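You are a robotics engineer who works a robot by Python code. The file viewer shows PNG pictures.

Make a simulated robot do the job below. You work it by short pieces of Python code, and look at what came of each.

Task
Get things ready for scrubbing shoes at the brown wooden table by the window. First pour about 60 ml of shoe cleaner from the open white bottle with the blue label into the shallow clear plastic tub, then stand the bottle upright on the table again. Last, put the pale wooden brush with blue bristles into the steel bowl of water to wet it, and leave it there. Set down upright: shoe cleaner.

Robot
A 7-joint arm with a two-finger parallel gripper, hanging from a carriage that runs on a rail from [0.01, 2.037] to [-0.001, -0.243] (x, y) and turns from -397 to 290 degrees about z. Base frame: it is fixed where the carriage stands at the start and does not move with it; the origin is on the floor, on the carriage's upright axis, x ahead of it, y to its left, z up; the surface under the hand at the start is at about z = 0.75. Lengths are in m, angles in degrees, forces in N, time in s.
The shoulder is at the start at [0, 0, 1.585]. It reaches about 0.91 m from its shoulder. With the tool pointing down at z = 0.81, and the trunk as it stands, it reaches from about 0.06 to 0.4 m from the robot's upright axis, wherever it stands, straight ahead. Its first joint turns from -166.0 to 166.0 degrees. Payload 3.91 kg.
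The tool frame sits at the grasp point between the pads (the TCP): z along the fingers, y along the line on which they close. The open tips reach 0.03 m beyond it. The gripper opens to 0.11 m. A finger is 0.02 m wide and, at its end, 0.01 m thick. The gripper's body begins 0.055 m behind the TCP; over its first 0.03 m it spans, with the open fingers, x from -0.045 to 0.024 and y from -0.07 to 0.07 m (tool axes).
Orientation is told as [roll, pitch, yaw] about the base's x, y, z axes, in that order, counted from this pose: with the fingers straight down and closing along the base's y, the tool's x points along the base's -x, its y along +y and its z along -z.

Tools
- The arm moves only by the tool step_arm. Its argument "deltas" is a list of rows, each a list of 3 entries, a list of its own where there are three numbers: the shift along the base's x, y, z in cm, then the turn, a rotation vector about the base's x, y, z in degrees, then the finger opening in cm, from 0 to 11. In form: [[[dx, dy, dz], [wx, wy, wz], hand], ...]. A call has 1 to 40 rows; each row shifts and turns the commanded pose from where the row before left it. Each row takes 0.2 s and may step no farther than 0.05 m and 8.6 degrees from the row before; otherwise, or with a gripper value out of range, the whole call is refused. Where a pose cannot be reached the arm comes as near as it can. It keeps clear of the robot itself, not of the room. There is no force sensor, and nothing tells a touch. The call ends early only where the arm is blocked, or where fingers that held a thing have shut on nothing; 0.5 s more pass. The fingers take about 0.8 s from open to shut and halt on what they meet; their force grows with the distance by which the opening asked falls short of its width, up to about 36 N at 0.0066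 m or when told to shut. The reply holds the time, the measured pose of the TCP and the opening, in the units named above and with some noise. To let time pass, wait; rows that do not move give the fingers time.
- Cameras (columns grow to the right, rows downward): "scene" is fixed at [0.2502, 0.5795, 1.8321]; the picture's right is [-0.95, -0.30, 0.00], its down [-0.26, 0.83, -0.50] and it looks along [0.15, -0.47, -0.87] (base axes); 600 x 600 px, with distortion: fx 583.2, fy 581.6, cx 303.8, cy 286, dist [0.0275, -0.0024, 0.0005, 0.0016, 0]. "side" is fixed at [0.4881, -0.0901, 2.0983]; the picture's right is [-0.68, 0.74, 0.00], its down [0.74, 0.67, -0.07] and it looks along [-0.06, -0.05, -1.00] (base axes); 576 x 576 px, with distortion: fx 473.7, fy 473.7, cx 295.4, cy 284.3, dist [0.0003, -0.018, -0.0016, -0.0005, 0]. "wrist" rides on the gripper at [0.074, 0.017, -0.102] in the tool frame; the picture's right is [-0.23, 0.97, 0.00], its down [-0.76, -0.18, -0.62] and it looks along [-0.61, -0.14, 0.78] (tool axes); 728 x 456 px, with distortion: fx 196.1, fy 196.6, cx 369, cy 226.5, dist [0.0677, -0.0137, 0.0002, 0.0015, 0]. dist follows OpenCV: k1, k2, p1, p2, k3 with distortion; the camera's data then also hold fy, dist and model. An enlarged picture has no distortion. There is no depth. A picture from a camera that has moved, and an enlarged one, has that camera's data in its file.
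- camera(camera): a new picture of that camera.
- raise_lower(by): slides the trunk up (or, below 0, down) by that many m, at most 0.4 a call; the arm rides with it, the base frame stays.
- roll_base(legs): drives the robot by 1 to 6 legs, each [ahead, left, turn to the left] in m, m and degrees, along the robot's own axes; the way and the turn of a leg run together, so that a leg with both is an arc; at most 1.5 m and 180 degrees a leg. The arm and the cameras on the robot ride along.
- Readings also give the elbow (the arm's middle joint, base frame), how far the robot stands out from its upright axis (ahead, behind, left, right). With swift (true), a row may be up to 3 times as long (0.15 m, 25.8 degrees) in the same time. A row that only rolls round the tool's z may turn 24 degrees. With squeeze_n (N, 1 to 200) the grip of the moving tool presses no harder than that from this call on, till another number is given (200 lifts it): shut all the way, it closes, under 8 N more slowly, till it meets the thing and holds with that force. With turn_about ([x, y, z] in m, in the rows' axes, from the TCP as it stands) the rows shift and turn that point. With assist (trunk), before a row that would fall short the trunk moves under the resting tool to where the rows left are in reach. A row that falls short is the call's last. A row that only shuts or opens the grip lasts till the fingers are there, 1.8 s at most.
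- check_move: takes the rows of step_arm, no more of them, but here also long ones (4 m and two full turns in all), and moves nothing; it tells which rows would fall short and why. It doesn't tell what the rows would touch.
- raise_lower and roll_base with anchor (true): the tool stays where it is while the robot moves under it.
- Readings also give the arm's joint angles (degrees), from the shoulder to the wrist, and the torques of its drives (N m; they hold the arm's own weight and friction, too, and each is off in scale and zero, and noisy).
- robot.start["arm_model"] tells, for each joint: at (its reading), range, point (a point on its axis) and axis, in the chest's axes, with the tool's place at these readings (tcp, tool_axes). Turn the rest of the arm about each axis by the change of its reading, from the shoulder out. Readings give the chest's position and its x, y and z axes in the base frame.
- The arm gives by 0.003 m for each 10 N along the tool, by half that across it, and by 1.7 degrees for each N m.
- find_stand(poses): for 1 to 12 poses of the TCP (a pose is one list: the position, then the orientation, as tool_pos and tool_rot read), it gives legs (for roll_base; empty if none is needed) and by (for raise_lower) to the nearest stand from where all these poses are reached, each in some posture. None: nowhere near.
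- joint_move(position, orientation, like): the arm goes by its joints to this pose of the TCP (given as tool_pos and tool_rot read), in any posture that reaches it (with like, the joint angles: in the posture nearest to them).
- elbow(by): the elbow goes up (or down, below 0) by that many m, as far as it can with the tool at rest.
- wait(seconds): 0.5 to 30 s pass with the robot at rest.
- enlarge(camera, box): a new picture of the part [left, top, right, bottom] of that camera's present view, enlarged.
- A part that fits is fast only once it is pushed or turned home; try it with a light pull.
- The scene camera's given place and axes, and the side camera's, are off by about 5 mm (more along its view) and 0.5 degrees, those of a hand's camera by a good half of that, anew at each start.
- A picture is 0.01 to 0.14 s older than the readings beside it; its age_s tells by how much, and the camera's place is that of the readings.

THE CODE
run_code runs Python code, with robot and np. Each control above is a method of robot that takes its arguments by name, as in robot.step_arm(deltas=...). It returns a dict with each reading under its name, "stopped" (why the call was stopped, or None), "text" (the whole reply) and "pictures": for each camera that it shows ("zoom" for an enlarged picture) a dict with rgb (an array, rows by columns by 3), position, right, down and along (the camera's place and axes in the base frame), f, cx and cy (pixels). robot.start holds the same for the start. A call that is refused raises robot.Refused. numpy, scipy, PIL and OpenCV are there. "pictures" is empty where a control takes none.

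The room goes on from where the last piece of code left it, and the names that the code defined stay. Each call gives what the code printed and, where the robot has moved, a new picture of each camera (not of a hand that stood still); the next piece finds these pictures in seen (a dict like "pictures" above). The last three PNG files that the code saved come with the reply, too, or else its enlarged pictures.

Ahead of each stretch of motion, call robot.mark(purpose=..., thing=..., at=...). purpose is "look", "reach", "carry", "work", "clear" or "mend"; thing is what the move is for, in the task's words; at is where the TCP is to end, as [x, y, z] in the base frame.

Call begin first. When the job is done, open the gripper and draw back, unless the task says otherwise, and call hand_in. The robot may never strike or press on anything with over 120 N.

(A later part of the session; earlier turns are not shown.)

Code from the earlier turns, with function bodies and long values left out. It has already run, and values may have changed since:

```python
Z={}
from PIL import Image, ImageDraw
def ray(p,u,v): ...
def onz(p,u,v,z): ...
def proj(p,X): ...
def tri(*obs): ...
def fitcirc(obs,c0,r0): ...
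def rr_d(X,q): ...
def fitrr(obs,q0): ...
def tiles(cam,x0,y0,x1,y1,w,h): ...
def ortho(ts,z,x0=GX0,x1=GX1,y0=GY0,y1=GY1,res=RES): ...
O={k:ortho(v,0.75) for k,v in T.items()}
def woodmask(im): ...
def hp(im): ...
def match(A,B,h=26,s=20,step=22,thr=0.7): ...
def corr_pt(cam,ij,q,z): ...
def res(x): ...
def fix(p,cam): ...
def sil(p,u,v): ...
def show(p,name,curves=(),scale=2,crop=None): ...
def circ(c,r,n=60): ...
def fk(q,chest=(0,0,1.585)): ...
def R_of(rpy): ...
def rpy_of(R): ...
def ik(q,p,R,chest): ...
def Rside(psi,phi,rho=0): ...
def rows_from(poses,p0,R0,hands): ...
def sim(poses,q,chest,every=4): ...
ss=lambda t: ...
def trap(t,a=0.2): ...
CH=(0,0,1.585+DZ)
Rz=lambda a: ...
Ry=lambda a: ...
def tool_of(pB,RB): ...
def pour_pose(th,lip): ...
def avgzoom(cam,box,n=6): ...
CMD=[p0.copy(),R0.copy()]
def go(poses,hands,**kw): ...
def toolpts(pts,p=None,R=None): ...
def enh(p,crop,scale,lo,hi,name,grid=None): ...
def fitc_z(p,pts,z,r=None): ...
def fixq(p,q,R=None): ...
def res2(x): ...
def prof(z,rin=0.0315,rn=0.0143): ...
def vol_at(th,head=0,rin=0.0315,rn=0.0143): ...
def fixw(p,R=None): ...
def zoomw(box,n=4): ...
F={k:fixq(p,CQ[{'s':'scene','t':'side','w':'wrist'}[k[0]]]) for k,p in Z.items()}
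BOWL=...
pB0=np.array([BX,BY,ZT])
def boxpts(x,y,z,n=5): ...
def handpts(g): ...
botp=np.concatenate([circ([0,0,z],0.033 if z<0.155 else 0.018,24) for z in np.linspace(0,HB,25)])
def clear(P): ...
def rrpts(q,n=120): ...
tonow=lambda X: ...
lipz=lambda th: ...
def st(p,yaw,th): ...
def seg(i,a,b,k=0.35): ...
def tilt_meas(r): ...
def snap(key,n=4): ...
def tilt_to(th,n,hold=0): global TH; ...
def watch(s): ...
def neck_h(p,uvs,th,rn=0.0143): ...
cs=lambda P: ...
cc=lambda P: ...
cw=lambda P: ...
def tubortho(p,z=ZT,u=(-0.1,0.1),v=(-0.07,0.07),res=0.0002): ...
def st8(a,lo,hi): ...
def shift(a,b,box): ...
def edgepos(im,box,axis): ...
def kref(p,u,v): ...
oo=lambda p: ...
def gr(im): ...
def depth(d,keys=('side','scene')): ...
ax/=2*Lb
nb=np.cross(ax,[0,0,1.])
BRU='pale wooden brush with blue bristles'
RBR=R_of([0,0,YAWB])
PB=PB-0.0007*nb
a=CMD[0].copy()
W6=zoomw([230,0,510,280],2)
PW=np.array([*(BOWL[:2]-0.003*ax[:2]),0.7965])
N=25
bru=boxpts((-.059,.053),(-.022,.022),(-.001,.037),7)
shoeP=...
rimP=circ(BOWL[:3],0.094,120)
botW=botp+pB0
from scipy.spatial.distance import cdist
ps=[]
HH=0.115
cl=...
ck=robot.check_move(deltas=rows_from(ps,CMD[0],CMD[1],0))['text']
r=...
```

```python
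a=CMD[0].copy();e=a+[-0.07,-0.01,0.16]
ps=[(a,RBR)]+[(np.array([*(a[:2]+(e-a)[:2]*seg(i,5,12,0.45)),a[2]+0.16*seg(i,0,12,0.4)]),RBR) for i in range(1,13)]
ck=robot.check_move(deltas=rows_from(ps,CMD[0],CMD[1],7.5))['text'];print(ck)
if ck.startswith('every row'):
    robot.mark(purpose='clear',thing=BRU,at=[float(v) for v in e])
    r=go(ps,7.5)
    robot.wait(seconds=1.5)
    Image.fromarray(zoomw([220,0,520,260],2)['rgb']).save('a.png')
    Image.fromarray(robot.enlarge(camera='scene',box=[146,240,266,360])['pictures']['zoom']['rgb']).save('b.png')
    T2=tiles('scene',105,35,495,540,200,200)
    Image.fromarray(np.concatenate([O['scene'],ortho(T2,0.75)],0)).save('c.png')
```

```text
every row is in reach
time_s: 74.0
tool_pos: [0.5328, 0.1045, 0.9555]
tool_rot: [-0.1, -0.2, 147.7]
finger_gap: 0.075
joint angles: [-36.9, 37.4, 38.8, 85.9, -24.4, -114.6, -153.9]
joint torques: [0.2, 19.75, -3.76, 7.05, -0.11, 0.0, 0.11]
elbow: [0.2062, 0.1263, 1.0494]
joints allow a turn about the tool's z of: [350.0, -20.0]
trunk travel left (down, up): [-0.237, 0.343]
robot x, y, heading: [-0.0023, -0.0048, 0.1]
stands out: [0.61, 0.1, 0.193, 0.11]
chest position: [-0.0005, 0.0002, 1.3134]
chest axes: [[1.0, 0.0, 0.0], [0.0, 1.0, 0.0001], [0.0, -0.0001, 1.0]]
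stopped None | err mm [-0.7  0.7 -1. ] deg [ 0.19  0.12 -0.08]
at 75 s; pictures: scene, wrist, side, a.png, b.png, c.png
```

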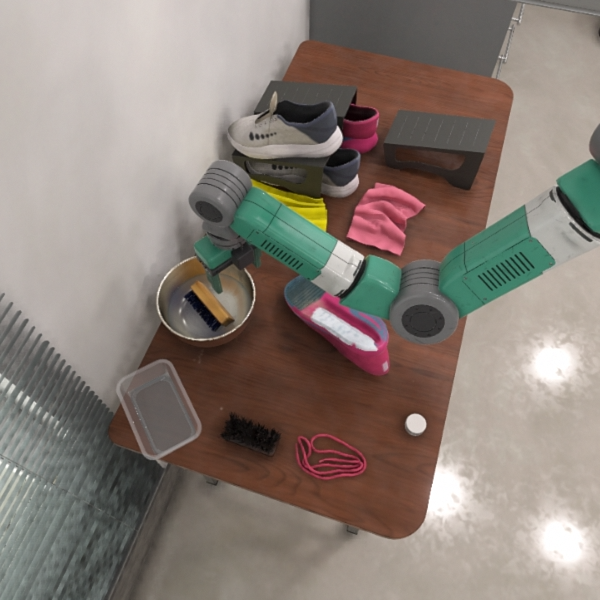

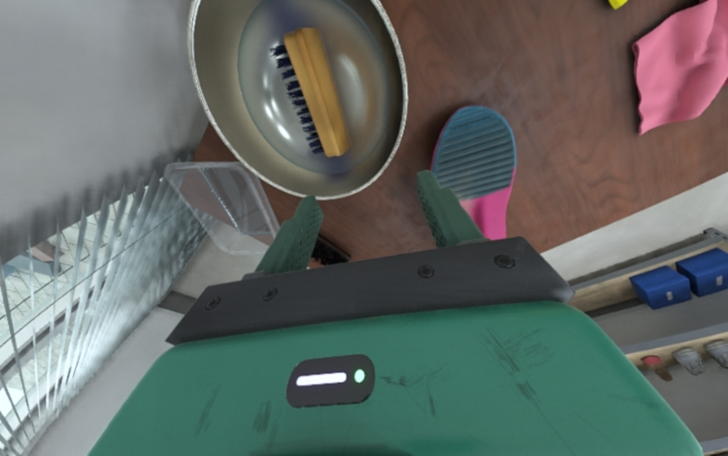

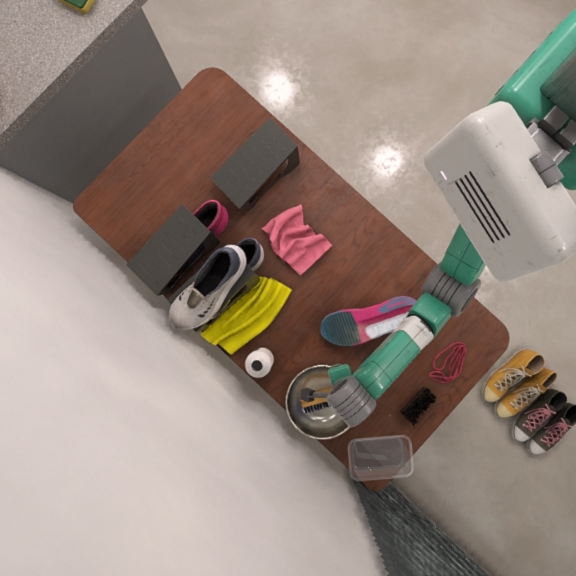

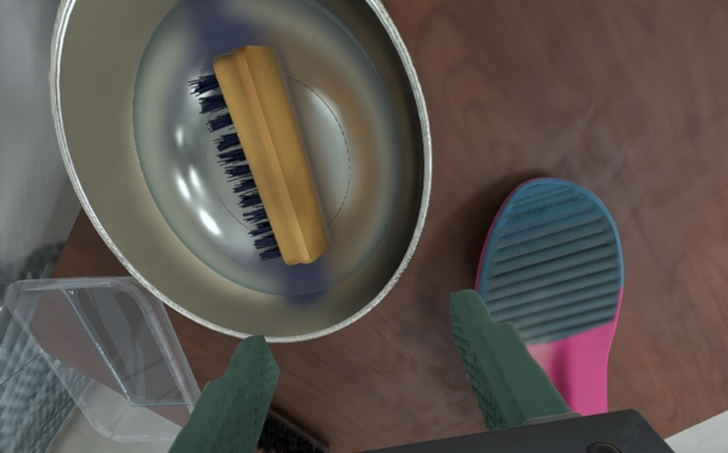

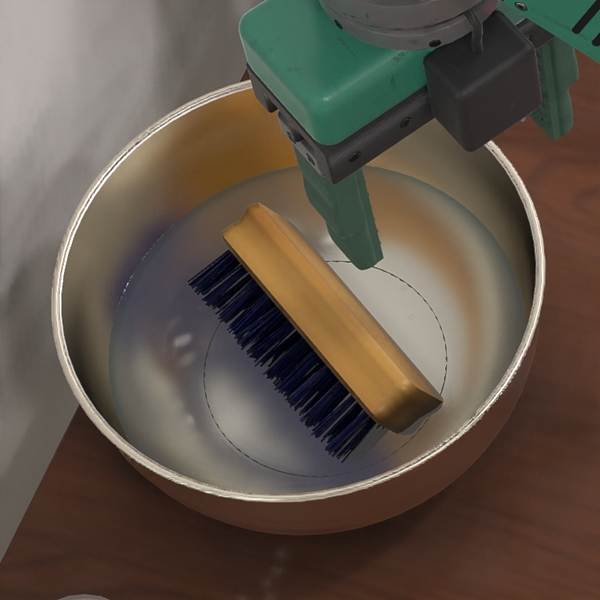

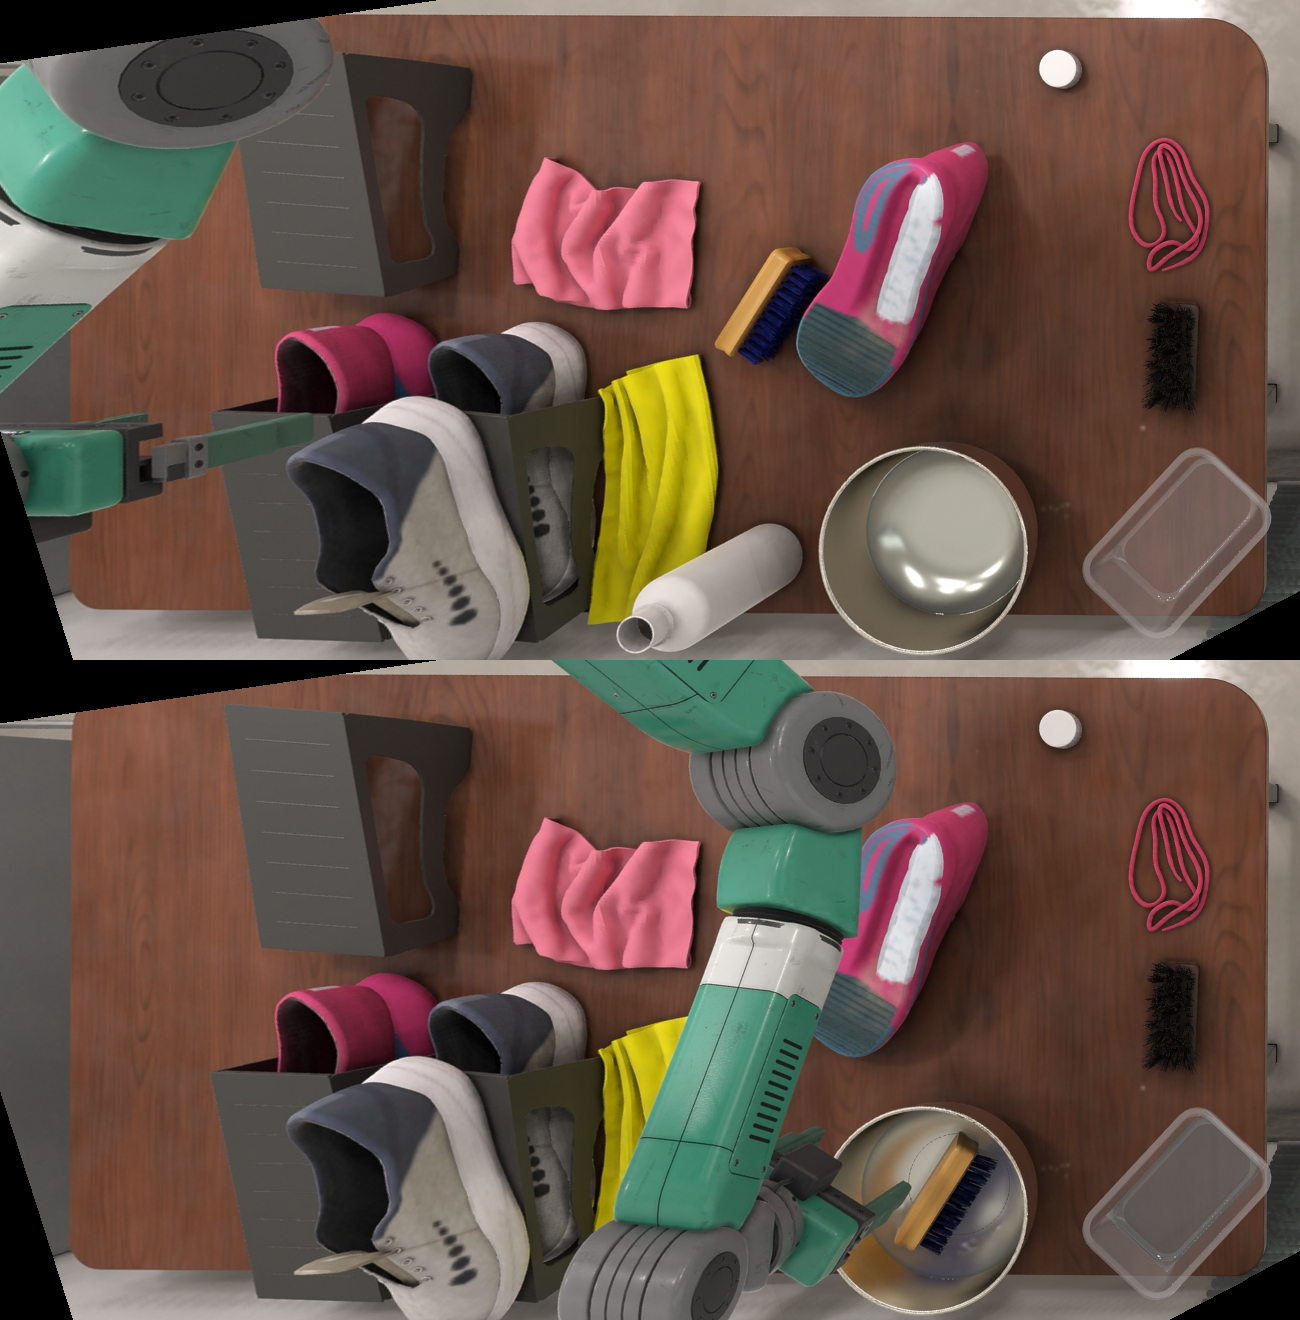

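```python
a=robot.enlarge(camera='scene',box=[146,240,266,360])['pictures']['zoom']['rgb']
robot.wait(seconds=1)
b=robot.enlarge(camera='scene',box=[146,240,266,360])['pictures']['zoom']['rgb']
Image.fromarray(np.concatenate([a,b],1)).save('a.png')
Image.fromarray(np.concatenate([Z['tb']['rgb'],robot.enlarge(camera='side',box=[210,315,306,411])['pictures']['zoom']['rgb']],1)).save('b.png')
```

```text
at 76 s; pictures: scene, wrist, side, a.png, b.png
```

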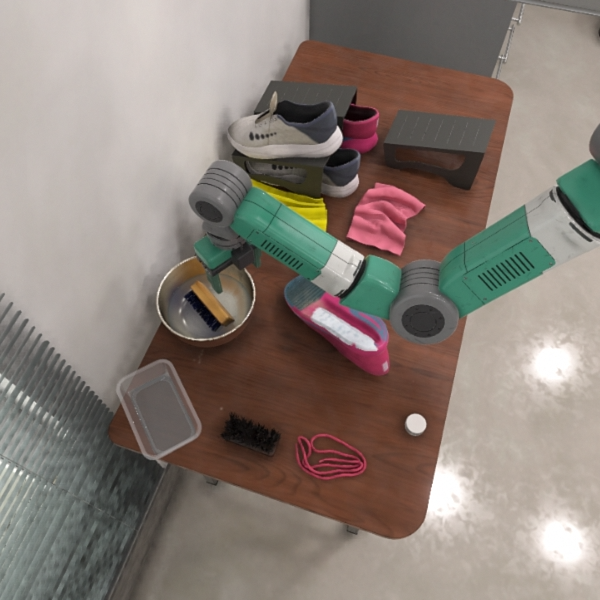

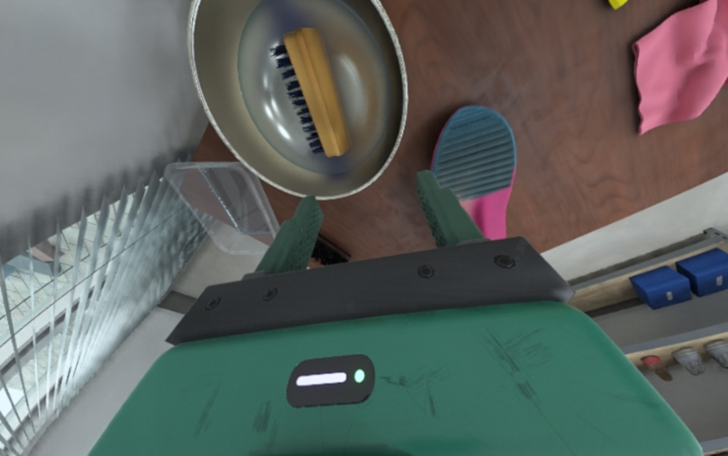

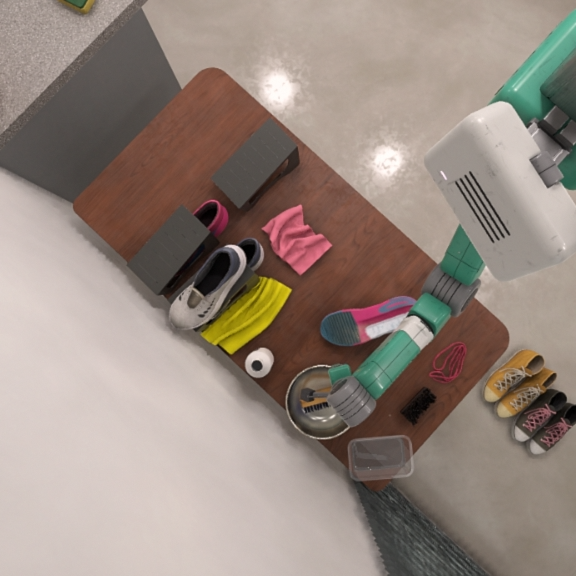

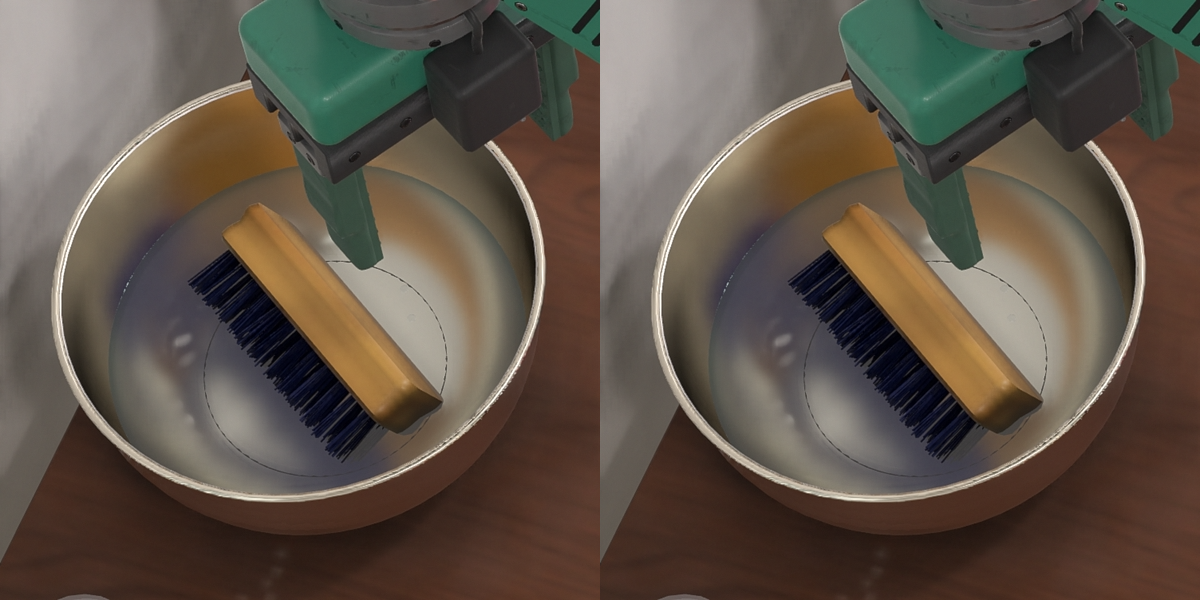

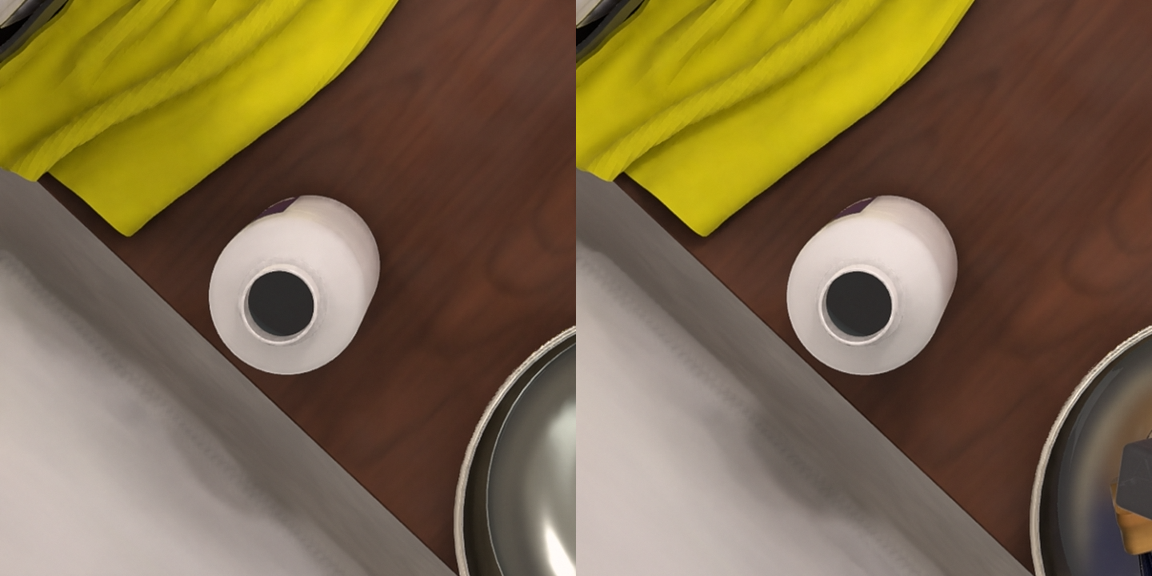

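Request:
hand_in()

```text
Handed in.
```

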